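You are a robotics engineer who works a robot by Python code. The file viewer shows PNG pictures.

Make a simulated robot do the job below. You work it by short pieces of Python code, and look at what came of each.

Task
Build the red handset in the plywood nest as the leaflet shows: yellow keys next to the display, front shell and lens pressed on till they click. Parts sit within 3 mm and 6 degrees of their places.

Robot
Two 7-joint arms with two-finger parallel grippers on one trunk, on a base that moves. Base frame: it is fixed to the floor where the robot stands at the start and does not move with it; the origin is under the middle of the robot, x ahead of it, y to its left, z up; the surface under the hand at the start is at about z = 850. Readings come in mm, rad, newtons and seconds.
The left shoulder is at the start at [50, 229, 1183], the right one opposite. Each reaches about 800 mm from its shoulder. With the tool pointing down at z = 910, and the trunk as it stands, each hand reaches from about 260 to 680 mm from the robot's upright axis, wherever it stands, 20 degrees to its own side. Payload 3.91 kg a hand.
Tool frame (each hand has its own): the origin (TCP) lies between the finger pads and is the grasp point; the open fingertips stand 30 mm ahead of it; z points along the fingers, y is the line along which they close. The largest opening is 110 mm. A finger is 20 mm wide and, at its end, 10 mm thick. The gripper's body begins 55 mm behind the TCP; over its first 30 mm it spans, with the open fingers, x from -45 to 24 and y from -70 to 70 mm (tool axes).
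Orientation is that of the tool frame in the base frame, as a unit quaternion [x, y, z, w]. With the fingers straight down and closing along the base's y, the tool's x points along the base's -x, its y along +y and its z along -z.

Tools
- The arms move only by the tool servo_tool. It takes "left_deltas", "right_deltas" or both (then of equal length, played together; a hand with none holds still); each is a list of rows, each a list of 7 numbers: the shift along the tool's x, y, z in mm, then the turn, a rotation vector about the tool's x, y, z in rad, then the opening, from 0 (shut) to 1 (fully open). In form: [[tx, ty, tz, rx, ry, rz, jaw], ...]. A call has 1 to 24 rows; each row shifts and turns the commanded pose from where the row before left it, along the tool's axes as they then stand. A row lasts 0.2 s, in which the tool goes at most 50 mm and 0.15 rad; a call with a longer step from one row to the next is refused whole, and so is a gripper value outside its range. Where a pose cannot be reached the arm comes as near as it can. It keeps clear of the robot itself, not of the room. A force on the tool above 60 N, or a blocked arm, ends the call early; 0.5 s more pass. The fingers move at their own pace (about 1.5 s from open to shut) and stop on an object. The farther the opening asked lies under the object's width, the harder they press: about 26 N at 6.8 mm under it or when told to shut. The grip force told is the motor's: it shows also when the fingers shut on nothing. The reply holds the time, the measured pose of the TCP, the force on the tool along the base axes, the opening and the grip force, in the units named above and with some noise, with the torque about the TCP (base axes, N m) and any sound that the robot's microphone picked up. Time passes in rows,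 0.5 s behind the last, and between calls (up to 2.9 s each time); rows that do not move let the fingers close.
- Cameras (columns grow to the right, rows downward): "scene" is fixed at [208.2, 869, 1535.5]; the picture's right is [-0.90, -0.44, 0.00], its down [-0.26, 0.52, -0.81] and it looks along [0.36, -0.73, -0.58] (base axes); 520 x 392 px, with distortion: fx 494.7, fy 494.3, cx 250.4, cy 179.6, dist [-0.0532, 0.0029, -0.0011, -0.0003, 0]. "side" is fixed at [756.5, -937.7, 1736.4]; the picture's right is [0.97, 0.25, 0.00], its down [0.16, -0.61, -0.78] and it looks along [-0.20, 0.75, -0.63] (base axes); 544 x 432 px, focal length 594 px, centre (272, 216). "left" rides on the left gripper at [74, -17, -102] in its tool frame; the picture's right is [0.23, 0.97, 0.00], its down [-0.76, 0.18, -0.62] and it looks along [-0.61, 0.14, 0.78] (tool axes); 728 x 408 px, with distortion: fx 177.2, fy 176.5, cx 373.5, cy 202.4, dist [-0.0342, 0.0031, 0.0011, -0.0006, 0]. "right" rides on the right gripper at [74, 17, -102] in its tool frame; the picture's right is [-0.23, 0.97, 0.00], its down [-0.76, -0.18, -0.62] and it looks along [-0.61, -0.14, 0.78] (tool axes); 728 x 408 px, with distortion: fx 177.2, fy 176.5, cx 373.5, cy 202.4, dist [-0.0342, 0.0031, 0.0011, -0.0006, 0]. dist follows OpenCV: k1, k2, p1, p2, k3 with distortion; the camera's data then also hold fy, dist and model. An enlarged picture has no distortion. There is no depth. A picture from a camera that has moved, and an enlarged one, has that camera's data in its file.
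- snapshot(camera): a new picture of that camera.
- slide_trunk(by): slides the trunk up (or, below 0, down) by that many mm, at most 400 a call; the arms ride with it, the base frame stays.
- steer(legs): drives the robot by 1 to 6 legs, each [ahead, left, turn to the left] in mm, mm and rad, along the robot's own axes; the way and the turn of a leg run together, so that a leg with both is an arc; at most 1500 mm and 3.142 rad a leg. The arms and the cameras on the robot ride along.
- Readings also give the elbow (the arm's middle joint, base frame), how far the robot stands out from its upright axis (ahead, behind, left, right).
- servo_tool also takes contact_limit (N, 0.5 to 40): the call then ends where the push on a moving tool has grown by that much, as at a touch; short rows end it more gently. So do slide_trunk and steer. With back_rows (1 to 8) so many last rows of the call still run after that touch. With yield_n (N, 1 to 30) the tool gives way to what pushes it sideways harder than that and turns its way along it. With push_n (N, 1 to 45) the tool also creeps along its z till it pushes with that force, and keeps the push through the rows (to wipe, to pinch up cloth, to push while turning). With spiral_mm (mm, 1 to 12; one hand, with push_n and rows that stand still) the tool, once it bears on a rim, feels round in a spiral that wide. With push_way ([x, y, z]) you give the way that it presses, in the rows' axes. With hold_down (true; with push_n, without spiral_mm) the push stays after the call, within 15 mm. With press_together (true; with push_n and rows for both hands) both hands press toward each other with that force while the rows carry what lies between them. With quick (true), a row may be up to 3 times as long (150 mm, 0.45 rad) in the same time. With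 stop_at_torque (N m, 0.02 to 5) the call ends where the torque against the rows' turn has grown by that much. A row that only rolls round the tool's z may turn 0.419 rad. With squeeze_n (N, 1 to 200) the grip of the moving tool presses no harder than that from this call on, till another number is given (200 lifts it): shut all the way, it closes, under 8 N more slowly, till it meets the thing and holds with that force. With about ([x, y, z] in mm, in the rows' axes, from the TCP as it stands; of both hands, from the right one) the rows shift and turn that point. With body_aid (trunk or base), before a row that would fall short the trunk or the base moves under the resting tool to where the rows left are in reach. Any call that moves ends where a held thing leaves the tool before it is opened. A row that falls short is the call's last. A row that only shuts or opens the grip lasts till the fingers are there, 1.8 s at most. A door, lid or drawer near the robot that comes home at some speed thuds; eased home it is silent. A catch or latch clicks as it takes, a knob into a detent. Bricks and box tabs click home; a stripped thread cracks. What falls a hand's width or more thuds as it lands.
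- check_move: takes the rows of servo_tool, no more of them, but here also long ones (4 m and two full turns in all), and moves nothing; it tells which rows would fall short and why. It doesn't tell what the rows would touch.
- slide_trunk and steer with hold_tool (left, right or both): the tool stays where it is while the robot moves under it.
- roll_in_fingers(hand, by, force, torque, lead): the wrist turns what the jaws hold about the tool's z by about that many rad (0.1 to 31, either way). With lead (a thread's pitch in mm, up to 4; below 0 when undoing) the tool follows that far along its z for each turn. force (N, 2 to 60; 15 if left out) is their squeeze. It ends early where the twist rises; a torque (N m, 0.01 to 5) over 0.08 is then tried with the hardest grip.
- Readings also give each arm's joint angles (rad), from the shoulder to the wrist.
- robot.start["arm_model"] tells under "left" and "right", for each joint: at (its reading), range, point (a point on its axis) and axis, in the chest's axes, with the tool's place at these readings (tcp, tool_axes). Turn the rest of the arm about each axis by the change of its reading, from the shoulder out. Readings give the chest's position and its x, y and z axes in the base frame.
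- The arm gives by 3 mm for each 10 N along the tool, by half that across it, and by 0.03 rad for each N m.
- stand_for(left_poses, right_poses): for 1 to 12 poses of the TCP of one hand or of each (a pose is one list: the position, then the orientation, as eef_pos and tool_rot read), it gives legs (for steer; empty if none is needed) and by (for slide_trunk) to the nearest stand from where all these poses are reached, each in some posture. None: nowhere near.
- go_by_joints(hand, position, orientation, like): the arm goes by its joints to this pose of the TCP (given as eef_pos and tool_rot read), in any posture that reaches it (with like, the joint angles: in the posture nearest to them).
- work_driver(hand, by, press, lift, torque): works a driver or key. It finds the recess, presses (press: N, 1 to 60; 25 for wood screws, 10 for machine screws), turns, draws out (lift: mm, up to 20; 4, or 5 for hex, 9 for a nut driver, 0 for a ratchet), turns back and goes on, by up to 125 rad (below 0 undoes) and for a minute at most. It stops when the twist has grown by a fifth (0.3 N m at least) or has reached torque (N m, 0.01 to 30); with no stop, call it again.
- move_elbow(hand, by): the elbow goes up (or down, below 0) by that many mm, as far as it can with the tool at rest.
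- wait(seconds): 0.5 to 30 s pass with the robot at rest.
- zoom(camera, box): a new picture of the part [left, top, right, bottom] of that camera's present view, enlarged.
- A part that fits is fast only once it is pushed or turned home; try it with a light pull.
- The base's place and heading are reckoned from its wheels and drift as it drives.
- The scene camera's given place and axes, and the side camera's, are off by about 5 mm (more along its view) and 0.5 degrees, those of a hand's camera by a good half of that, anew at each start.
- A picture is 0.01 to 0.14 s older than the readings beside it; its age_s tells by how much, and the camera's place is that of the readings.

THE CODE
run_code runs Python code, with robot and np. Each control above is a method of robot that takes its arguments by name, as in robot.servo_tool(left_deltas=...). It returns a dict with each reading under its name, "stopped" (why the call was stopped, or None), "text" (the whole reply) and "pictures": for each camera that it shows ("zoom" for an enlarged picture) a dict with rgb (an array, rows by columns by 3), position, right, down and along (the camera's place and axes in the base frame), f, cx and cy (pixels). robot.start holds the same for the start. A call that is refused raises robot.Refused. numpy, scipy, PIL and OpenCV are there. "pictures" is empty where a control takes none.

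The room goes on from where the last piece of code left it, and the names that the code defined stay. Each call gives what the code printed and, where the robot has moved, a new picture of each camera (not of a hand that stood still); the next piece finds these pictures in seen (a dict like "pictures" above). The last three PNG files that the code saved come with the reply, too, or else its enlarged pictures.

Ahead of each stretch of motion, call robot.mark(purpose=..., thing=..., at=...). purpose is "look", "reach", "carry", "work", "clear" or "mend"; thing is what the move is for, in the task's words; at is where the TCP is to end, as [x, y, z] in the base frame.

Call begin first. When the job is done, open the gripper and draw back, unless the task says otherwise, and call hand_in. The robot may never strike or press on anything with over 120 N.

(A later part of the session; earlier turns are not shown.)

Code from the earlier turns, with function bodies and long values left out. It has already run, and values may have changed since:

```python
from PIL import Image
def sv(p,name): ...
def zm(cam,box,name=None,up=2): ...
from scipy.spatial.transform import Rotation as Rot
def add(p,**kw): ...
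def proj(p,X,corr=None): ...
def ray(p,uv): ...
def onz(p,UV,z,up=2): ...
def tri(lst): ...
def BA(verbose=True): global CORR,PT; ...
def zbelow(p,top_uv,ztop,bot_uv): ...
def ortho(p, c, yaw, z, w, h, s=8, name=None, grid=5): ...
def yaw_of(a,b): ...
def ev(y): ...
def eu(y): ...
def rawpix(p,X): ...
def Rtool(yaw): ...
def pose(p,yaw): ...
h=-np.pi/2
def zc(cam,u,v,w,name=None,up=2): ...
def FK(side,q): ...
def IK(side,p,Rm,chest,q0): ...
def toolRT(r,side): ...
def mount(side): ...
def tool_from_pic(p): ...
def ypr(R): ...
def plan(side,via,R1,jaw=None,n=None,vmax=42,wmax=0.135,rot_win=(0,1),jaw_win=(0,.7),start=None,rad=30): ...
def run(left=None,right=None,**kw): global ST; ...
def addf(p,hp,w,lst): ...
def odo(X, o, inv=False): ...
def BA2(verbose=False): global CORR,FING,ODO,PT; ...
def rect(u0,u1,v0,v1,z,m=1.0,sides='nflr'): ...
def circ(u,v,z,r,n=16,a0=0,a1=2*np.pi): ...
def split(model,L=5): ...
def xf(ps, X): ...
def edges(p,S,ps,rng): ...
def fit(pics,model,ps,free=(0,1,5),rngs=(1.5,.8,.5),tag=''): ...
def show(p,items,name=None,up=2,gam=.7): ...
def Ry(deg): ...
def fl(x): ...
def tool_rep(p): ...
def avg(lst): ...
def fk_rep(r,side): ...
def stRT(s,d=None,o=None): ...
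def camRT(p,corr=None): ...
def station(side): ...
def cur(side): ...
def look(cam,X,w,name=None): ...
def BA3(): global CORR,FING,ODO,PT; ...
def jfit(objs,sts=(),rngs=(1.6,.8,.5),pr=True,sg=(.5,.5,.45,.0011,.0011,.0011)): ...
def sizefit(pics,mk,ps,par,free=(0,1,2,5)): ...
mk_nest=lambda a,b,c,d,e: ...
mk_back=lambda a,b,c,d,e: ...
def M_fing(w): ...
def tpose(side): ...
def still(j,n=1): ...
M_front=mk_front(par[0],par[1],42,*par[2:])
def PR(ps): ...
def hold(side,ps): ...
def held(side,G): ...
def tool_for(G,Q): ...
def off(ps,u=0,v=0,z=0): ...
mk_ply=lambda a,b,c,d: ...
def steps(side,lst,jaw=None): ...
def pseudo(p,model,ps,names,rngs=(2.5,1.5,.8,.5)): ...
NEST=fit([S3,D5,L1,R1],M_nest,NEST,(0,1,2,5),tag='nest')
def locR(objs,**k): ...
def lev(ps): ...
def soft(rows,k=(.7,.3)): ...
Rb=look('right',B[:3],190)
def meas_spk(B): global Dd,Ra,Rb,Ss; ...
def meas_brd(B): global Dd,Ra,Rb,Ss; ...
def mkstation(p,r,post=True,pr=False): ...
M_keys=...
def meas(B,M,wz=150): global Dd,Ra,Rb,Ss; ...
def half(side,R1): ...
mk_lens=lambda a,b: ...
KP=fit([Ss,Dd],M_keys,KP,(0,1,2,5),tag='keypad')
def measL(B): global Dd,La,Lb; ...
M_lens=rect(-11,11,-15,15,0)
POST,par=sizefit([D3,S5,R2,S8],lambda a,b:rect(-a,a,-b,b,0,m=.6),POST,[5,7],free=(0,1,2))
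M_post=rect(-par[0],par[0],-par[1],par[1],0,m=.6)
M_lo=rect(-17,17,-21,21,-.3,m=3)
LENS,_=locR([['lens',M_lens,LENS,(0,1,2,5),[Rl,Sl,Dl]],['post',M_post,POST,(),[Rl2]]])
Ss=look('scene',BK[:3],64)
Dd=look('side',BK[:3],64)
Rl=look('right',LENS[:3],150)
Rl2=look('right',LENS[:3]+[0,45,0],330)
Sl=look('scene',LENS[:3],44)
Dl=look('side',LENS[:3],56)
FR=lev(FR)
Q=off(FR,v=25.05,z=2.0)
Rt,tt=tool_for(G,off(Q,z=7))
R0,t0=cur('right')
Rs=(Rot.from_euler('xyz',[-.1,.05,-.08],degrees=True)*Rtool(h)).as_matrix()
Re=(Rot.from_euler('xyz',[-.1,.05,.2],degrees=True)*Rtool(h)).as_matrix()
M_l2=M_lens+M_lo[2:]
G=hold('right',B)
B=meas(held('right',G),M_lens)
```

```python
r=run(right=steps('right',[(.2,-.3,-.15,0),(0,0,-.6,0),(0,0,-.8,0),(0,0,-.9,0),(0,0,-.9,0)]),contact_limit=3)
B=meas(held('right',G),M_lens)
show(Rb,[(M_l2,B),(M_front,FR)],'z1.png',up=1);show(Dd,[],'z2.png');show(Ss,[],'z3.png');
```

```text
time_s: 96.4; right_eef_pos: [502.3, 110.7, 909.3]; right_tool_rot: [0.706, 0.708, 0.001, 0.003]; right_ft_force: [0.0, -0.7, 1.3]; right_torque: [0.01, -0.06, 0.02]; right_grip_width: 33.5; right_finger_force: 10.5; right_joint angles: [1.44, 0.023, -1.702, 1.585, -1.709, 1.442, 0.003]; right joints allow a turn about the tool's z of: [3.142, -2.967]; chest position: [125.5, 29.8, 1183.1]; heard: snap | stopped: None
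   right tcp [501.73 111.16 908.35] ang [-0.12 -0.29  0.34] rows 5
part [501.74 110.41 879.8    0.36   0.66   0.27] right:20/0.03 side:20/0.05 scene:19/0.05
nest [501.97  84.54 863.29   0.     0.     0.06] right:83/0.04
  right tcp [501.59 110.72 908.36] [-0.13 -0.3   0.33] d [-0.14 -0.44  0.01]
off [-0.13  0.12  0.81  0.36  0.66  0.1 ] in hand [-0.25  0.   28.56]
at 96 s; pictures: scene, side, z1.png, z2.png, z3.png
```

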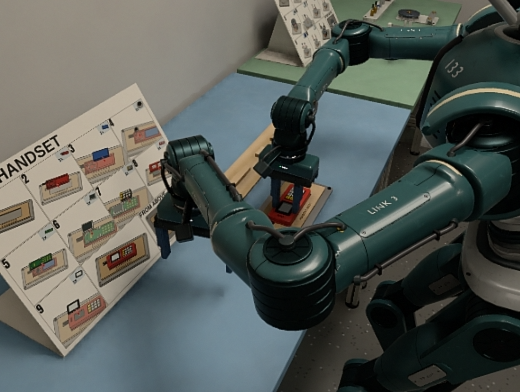

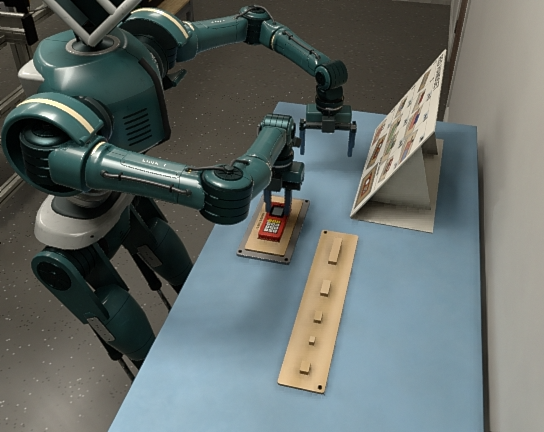

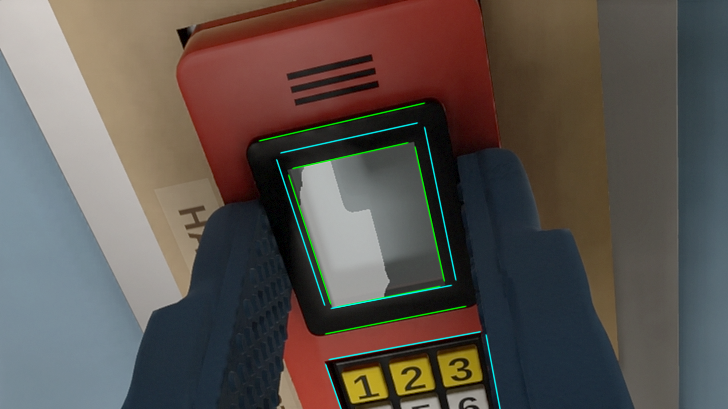

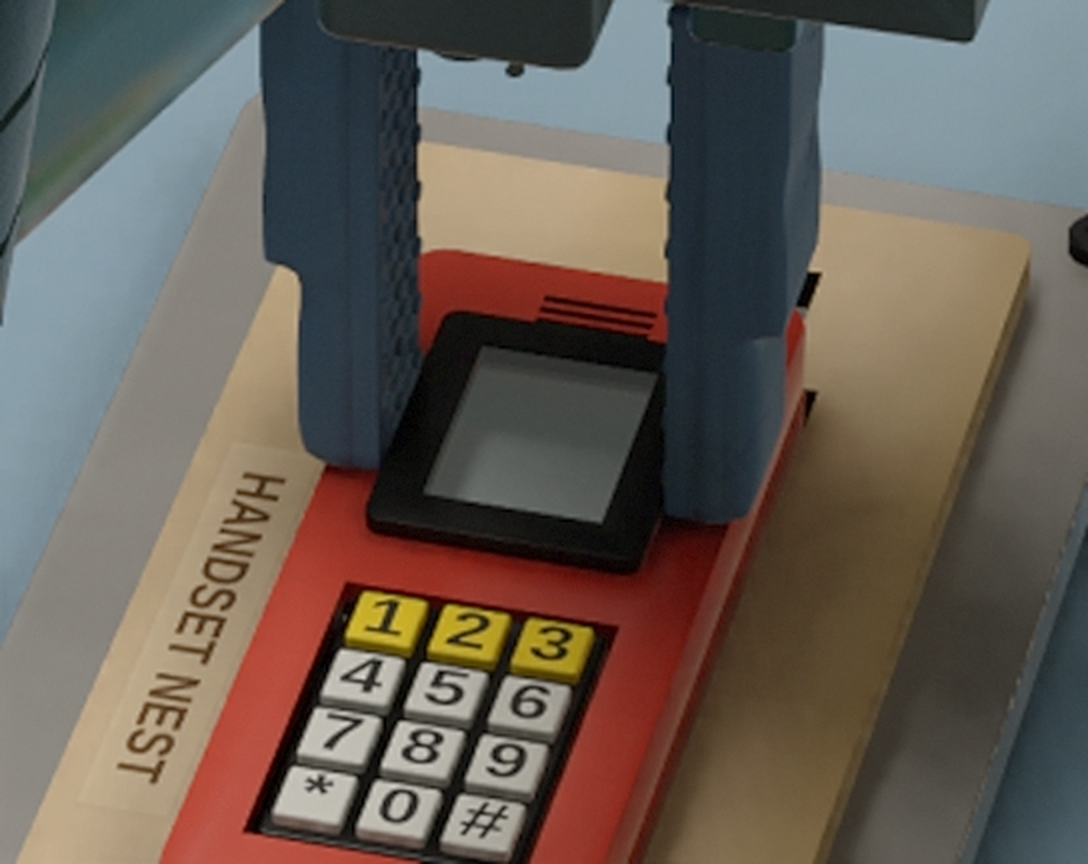

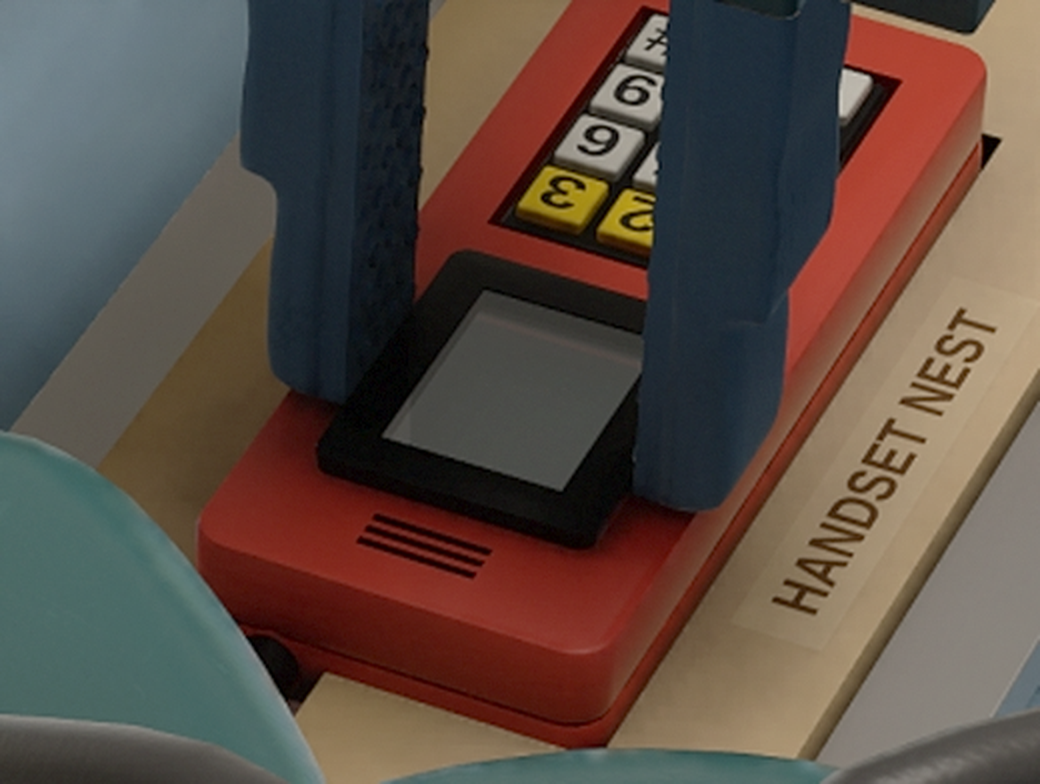

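```python
robot.mark(purpose='work',thing='lens',at=fl(cur('right')[1]-[0,0,.8]))
r=run(right=steps('right',[(0,0,-.9,0),(0,0,-.9,0),(0,0,-.8,0),(0,0,-.6,0)]),contact_limit=10)
B=meas(held('right',G),M_lens)
Ss0=look('scene',FR[:3]+[0,20,0],56)
M_gr=[s for v in(50.2,52.4,54.6) for s in rect(-7,7,v-.55,v+.55,0,m=.5,sides='lr')]
M_f2=M_front[4:]+M_gr
f0=fit([Ss0],M_f2,FR,(0,2,3),rngs=(.6,.4),tag='front')
show(Ss0,[(M_f2,f0)],'z3.png');
```

```text
time_s: 97.4; right_eef_pos: [502.4, 110.6, 908.8]; right_tool_rot: [0.706, 0.708, 0.001, 0.002]; right_ft_force: [-1.0, -1.6, 8.7]; right_torque: [-0.07, 0.01, 0.01]; right_grip_width: 33.5; right_finger_force: 10.2; right_joint angles: [1.44, 0.023, -1.703, 1.583, -1.71, 1.442, 0.002]; right joints allow a turn about the tool's z of: [3.316, -2.967]; chest position: [125.1, 29.7, 1183.2] | stopped: None
   right tcp [501.99 110.95 908.  ] ang [-0.11 -0.3   0.32] rows 4
part [501.88 110.21 879.34   0.21   0.59   0.23] right:20/0.04 side:20/0.06 scene:19/0.04
nest [501.97  84.54 863.29   0.     0.     0.06] right:85/0.05
  right tcp [501.7  110.55 907.91] [-0.13 -0.29  0.29] d [-0.29 -0.39 -0.1 ]
off [ 0.01 -0.08  0.36  0.21  0.59  0.06] in hand [-0.28  0.03 28.57]
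front [501.94  85.24 876.9   -0.07   0.     0.17] n 39 / 48 med|r| 0.02
at 97 s; pictures: scene, side, z3.png
```

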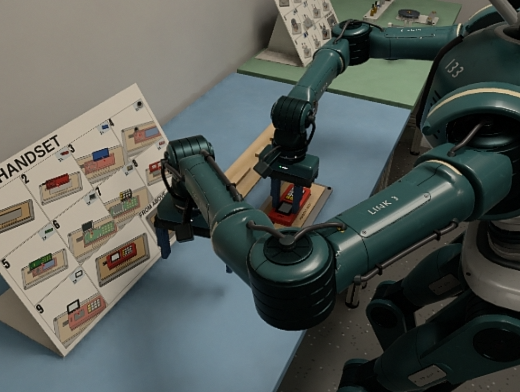

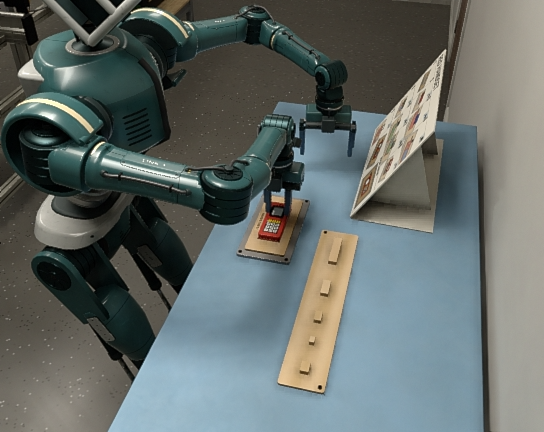

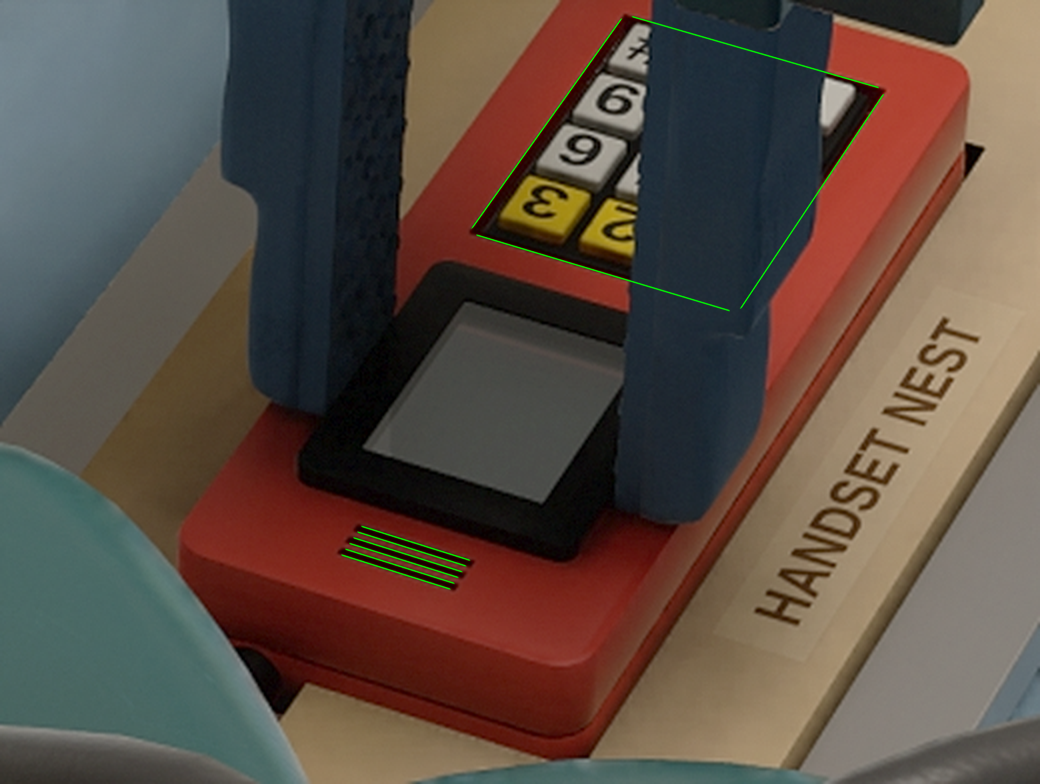

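```python
B0=B.copy()
r=run(right=steps('right',[(0,0,2.,0),(0,0,1.8,0),(0,0,1.1,0),(0,0,.6,0)]))
B=meas(held('right',G),M_lens)
Ss1=look('scene',FR[:3]+[0,20,0],56)
f1=fit([Ss1,Dd,Rb],M_f2,f0+np.r_[(B-B0)[:3],0,0,0]*.7,(0,1,2,3),rngs=(.7,.5,.4),tag='front')
print('lens rose',B[:3]-B0[:3],'shell at window rose',xf(f1,[0,25,0])-xf(f0,[0,25,0]))
Image.fromarray(np.hstack([show(Ss0,[],up=1),show(Ss1,[],up=1)])).save('z1.png')
```

```text
time_s: 98.9; right_eef_pos: [502.0, 110.3, 909.7]; right_tool_rot: [0.706, 0.708, -0.002, 0.001]; right_ft_force: [-0.2, -0.4, -2.1]; right_torque: [0.04, -0.01, 0.02]; right_grip_width: 33.5; right_finger_force: 9.9; right_joint angles: [1.44, 0.023, -1.7, 1.581, -1.702, 1.447, -0.002]; right joints allow a turn about the tool's z of: [2.967, -2.967]; chest position: [125.7, 29.9, 1183.1] | stopped: None
   right tcp [502.09 110.25 908.79] ang [-0.28  0.13  0.34] rows 4
part [501.26 109.95 880.14   0.17   0.83   0.28] right:20/0.03 side:20/0.03 scene:19/0.04
nest [501.97  84.54 863.29   0.     0.     0.06] right:84/0.05
  right tcp [501.29 110.36 908.67] [-0.28  0.14  0.34] d [-0.8   0.1  -0.13]
off [-0.61 -0.34  1.16  0.17  0.83  0.12] in hand [-0.27  0.03 28.52]
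front [501.33  84.98 877.88  -0.12   0.     0.17] n 112 / 144 med|r| 0.05
lens rose [-0.62 -0.26  0.81] shell at window rose [-0.61 -0.26  0.95]
at 99 s; pictures: scene, side, z1.png
```

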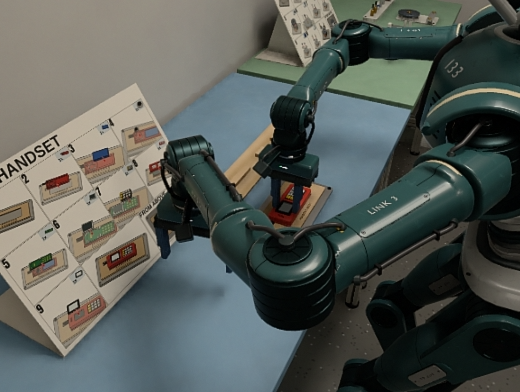

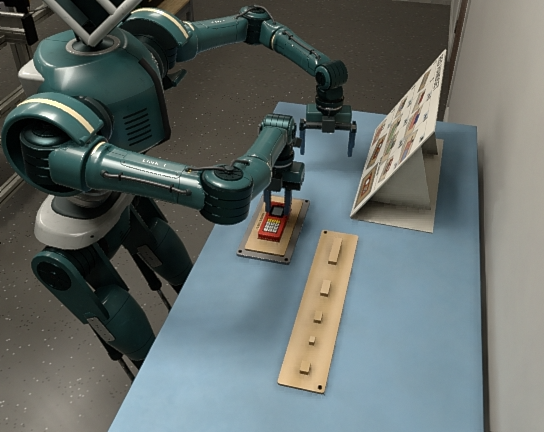

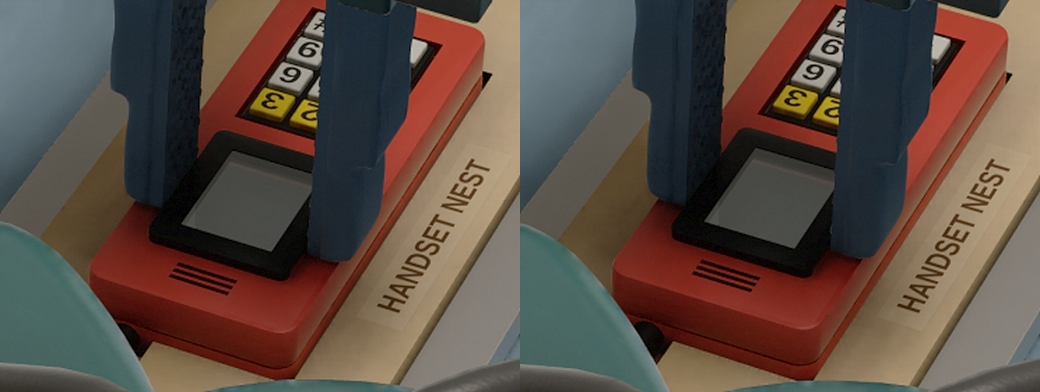

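```python
r=run(right=steps('right',[(.3,0,-1.,0),(.1,0,-.9,0)]),contact_limit=4)
end=np.array([500.,-110.,1010.])
robot.mark(purpose='clear',thing='lens',at=fl(end))
r=run(right=still(44/110))
t0=cur('right')[1]
r=run(right=plan('right',[t0+[0,0,60],end],None,jaw=1.0,jaw_win=(.2,.95),vmax=40))
Ss=look('scene',FR[:3],70); Dd=look('side',FR[:3],70)
F=fit([Ss,Dd],M_f2,FR,(0,1,2,3,4,5),rngs=(1.,.6,.4),tag='front')
Lf=fit([Ss,Dd],M_lens,off(lev(F),v=25.05,z=2.3),(0,1,2,5),tag='lens')
Kf=fit([Ss,Dd],M_keys,KP,(0,1,2,5),tag='keys')
print('front-nest',F-NEST,'lens in front',(Lf[:3]-F[:3])@PR(F),'keys in front',(Kf[:3]-F[:3])@PR(F))
show(Ss,[],'z1.png');show(Dd,[],'z2.png');
```

```text
time_s: 99.5; right_eef_pos: [502.1, 110.4, 909.5]; right_tool_rot: [0.706, 0.708, -0.002, 0.001]; right_ft_force: [1.0, -0.6, -1.9]; right_torque: [0.05, 0.0, 0.02]; right_grip_width: 33.5; right_finger_force: 9.8; right_joint angles: [1.44, 0.023, -1.7, 1.58, -1.702, 1.445, -0.003]; right joints allow a turn about the tool's z of: [2.967, -2.967]; chest position: [125.6, 30.0, 1183.1] | stopped: None
   right tcp [502.22 110.44 908.67] ang [-0.24  0.13  0.34] rows 2
time_s: 100.1; right_eef_pos: [502.0, 110.5, 909.5]; right_tool_rot: [0.706, 0.708, -0.002, 0.0]; right_ft_force: [-0.3, -0.2, -0.5]; right_mean force: [0.16, -0.15, -0.27]; right_torque: [-0.01, 0.0, 0.02]; right_grip_width: 44.2; right_finger_force: 0.1; right_joint angles: [1.44, 0.023, -1.7, 1.58, -1.702, 1.445, -0.003]; right joints allow a turn about the tool's z of: [2.967, -2.967]; chest position: [125.6, 29.9, 1183.1] | stopped: None
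   right tcp [502.19 110.49 908.67] ang [-0.2   0.17  0.34] rows 1
time_s: 102.6; right_eef_pos: [498.9, -110.4, 1009.1]; right_tool_rot: [0.706, 0.709, -0.003, -0.001]; right_ft_force: [0.5, 0.1, -0.5]; right_torque: [-0.02, -0.02, 0.03]; right_grip_width: 110.2; right_finger_force: 0.0; right_joint angles: [1.607, 0.759, -1.559, 2.105, -1.524, 1.593, -0.232]; right joints allow a turn about the tool's z of: [3.142, -2.793]; chest position: [126.4, 30.2, 1182.4] | stopped: None
   right tcp [ 499.82 -109.88 1008.01] ang [-0.14  0.35  0.43] rows 10
front [501.43  85.29 877.06   0.04   0.07   0.04] n 77 / 96 med|r| 0.02
lens [501.38 110.56 879.46   0.     0.    -0.07] n 25 / 40 med|r| 0.11
keys [501.59  57.28 878.61   0.     0.     0.04] n 92 / 96 med|r| 0.04
front-nest [-0.54  0.75 13.77  0.04  0.07 -0.02] lens in front [-0.03 25.27  2.39] keys in front [  0.14 -28.02   1.58]
at 103 s; pictures: scene, right, side, z1.png, z2.png
```

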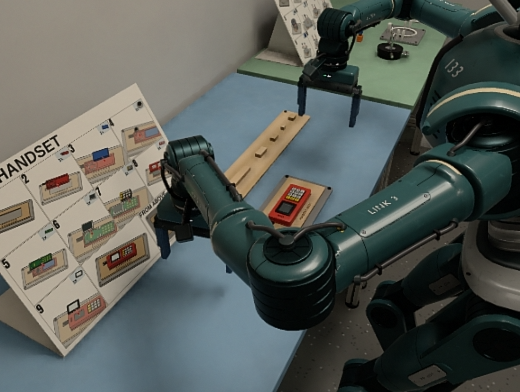

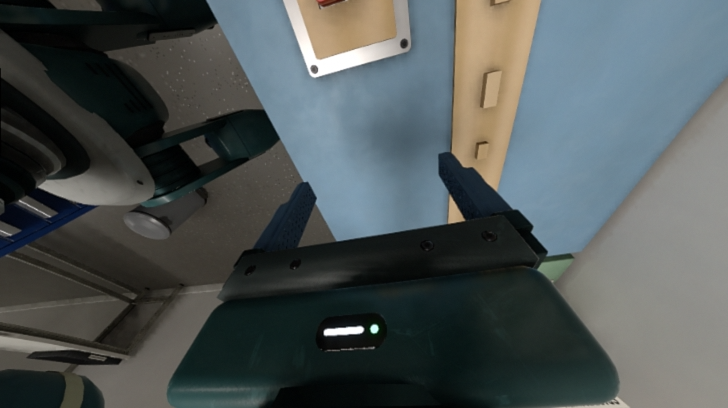

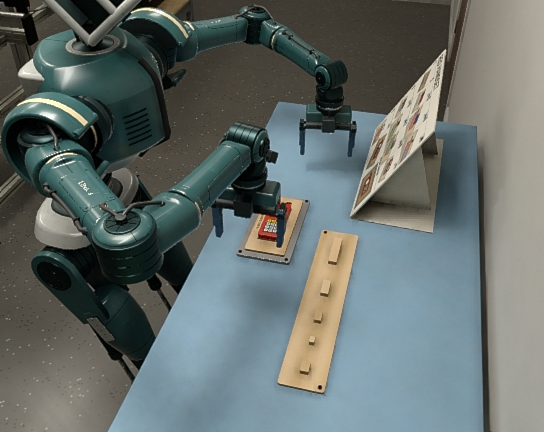

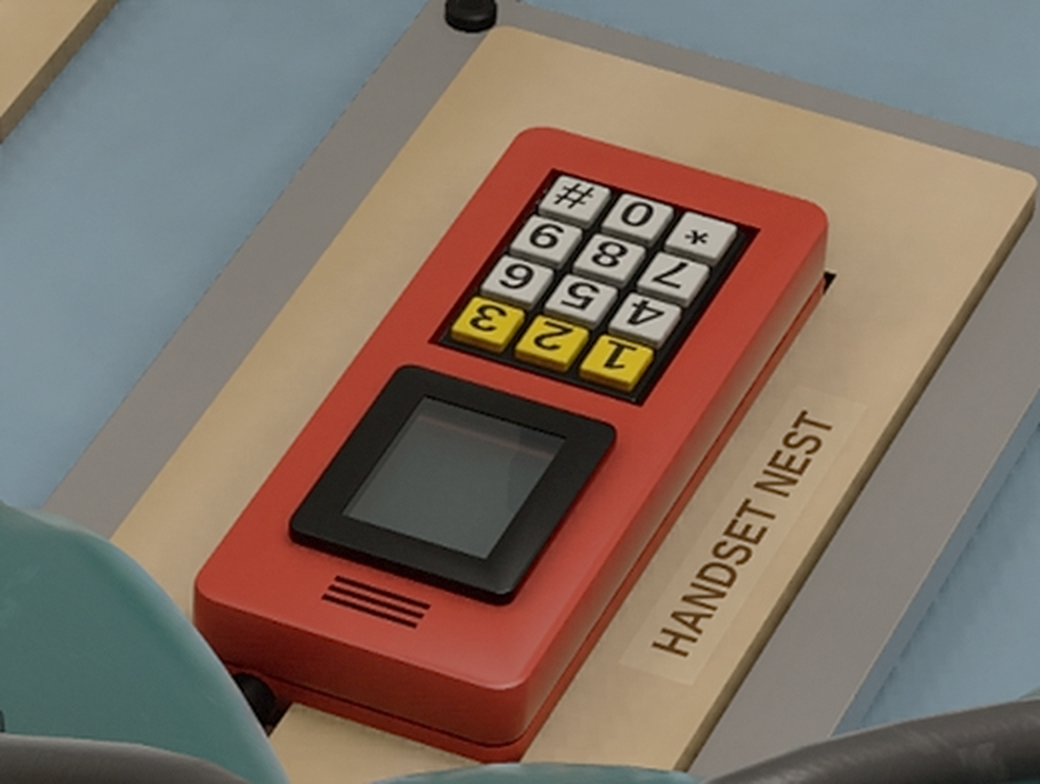

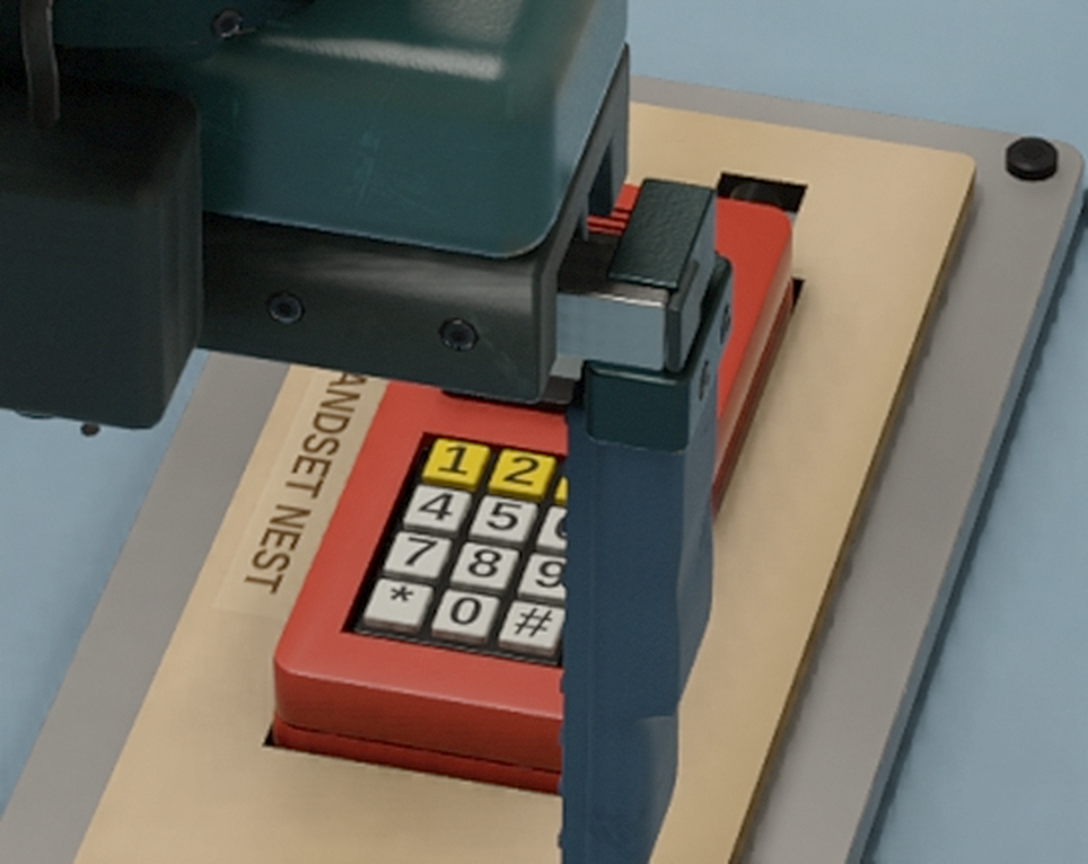

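Request:
hand_in()

```text
Handed in.
```

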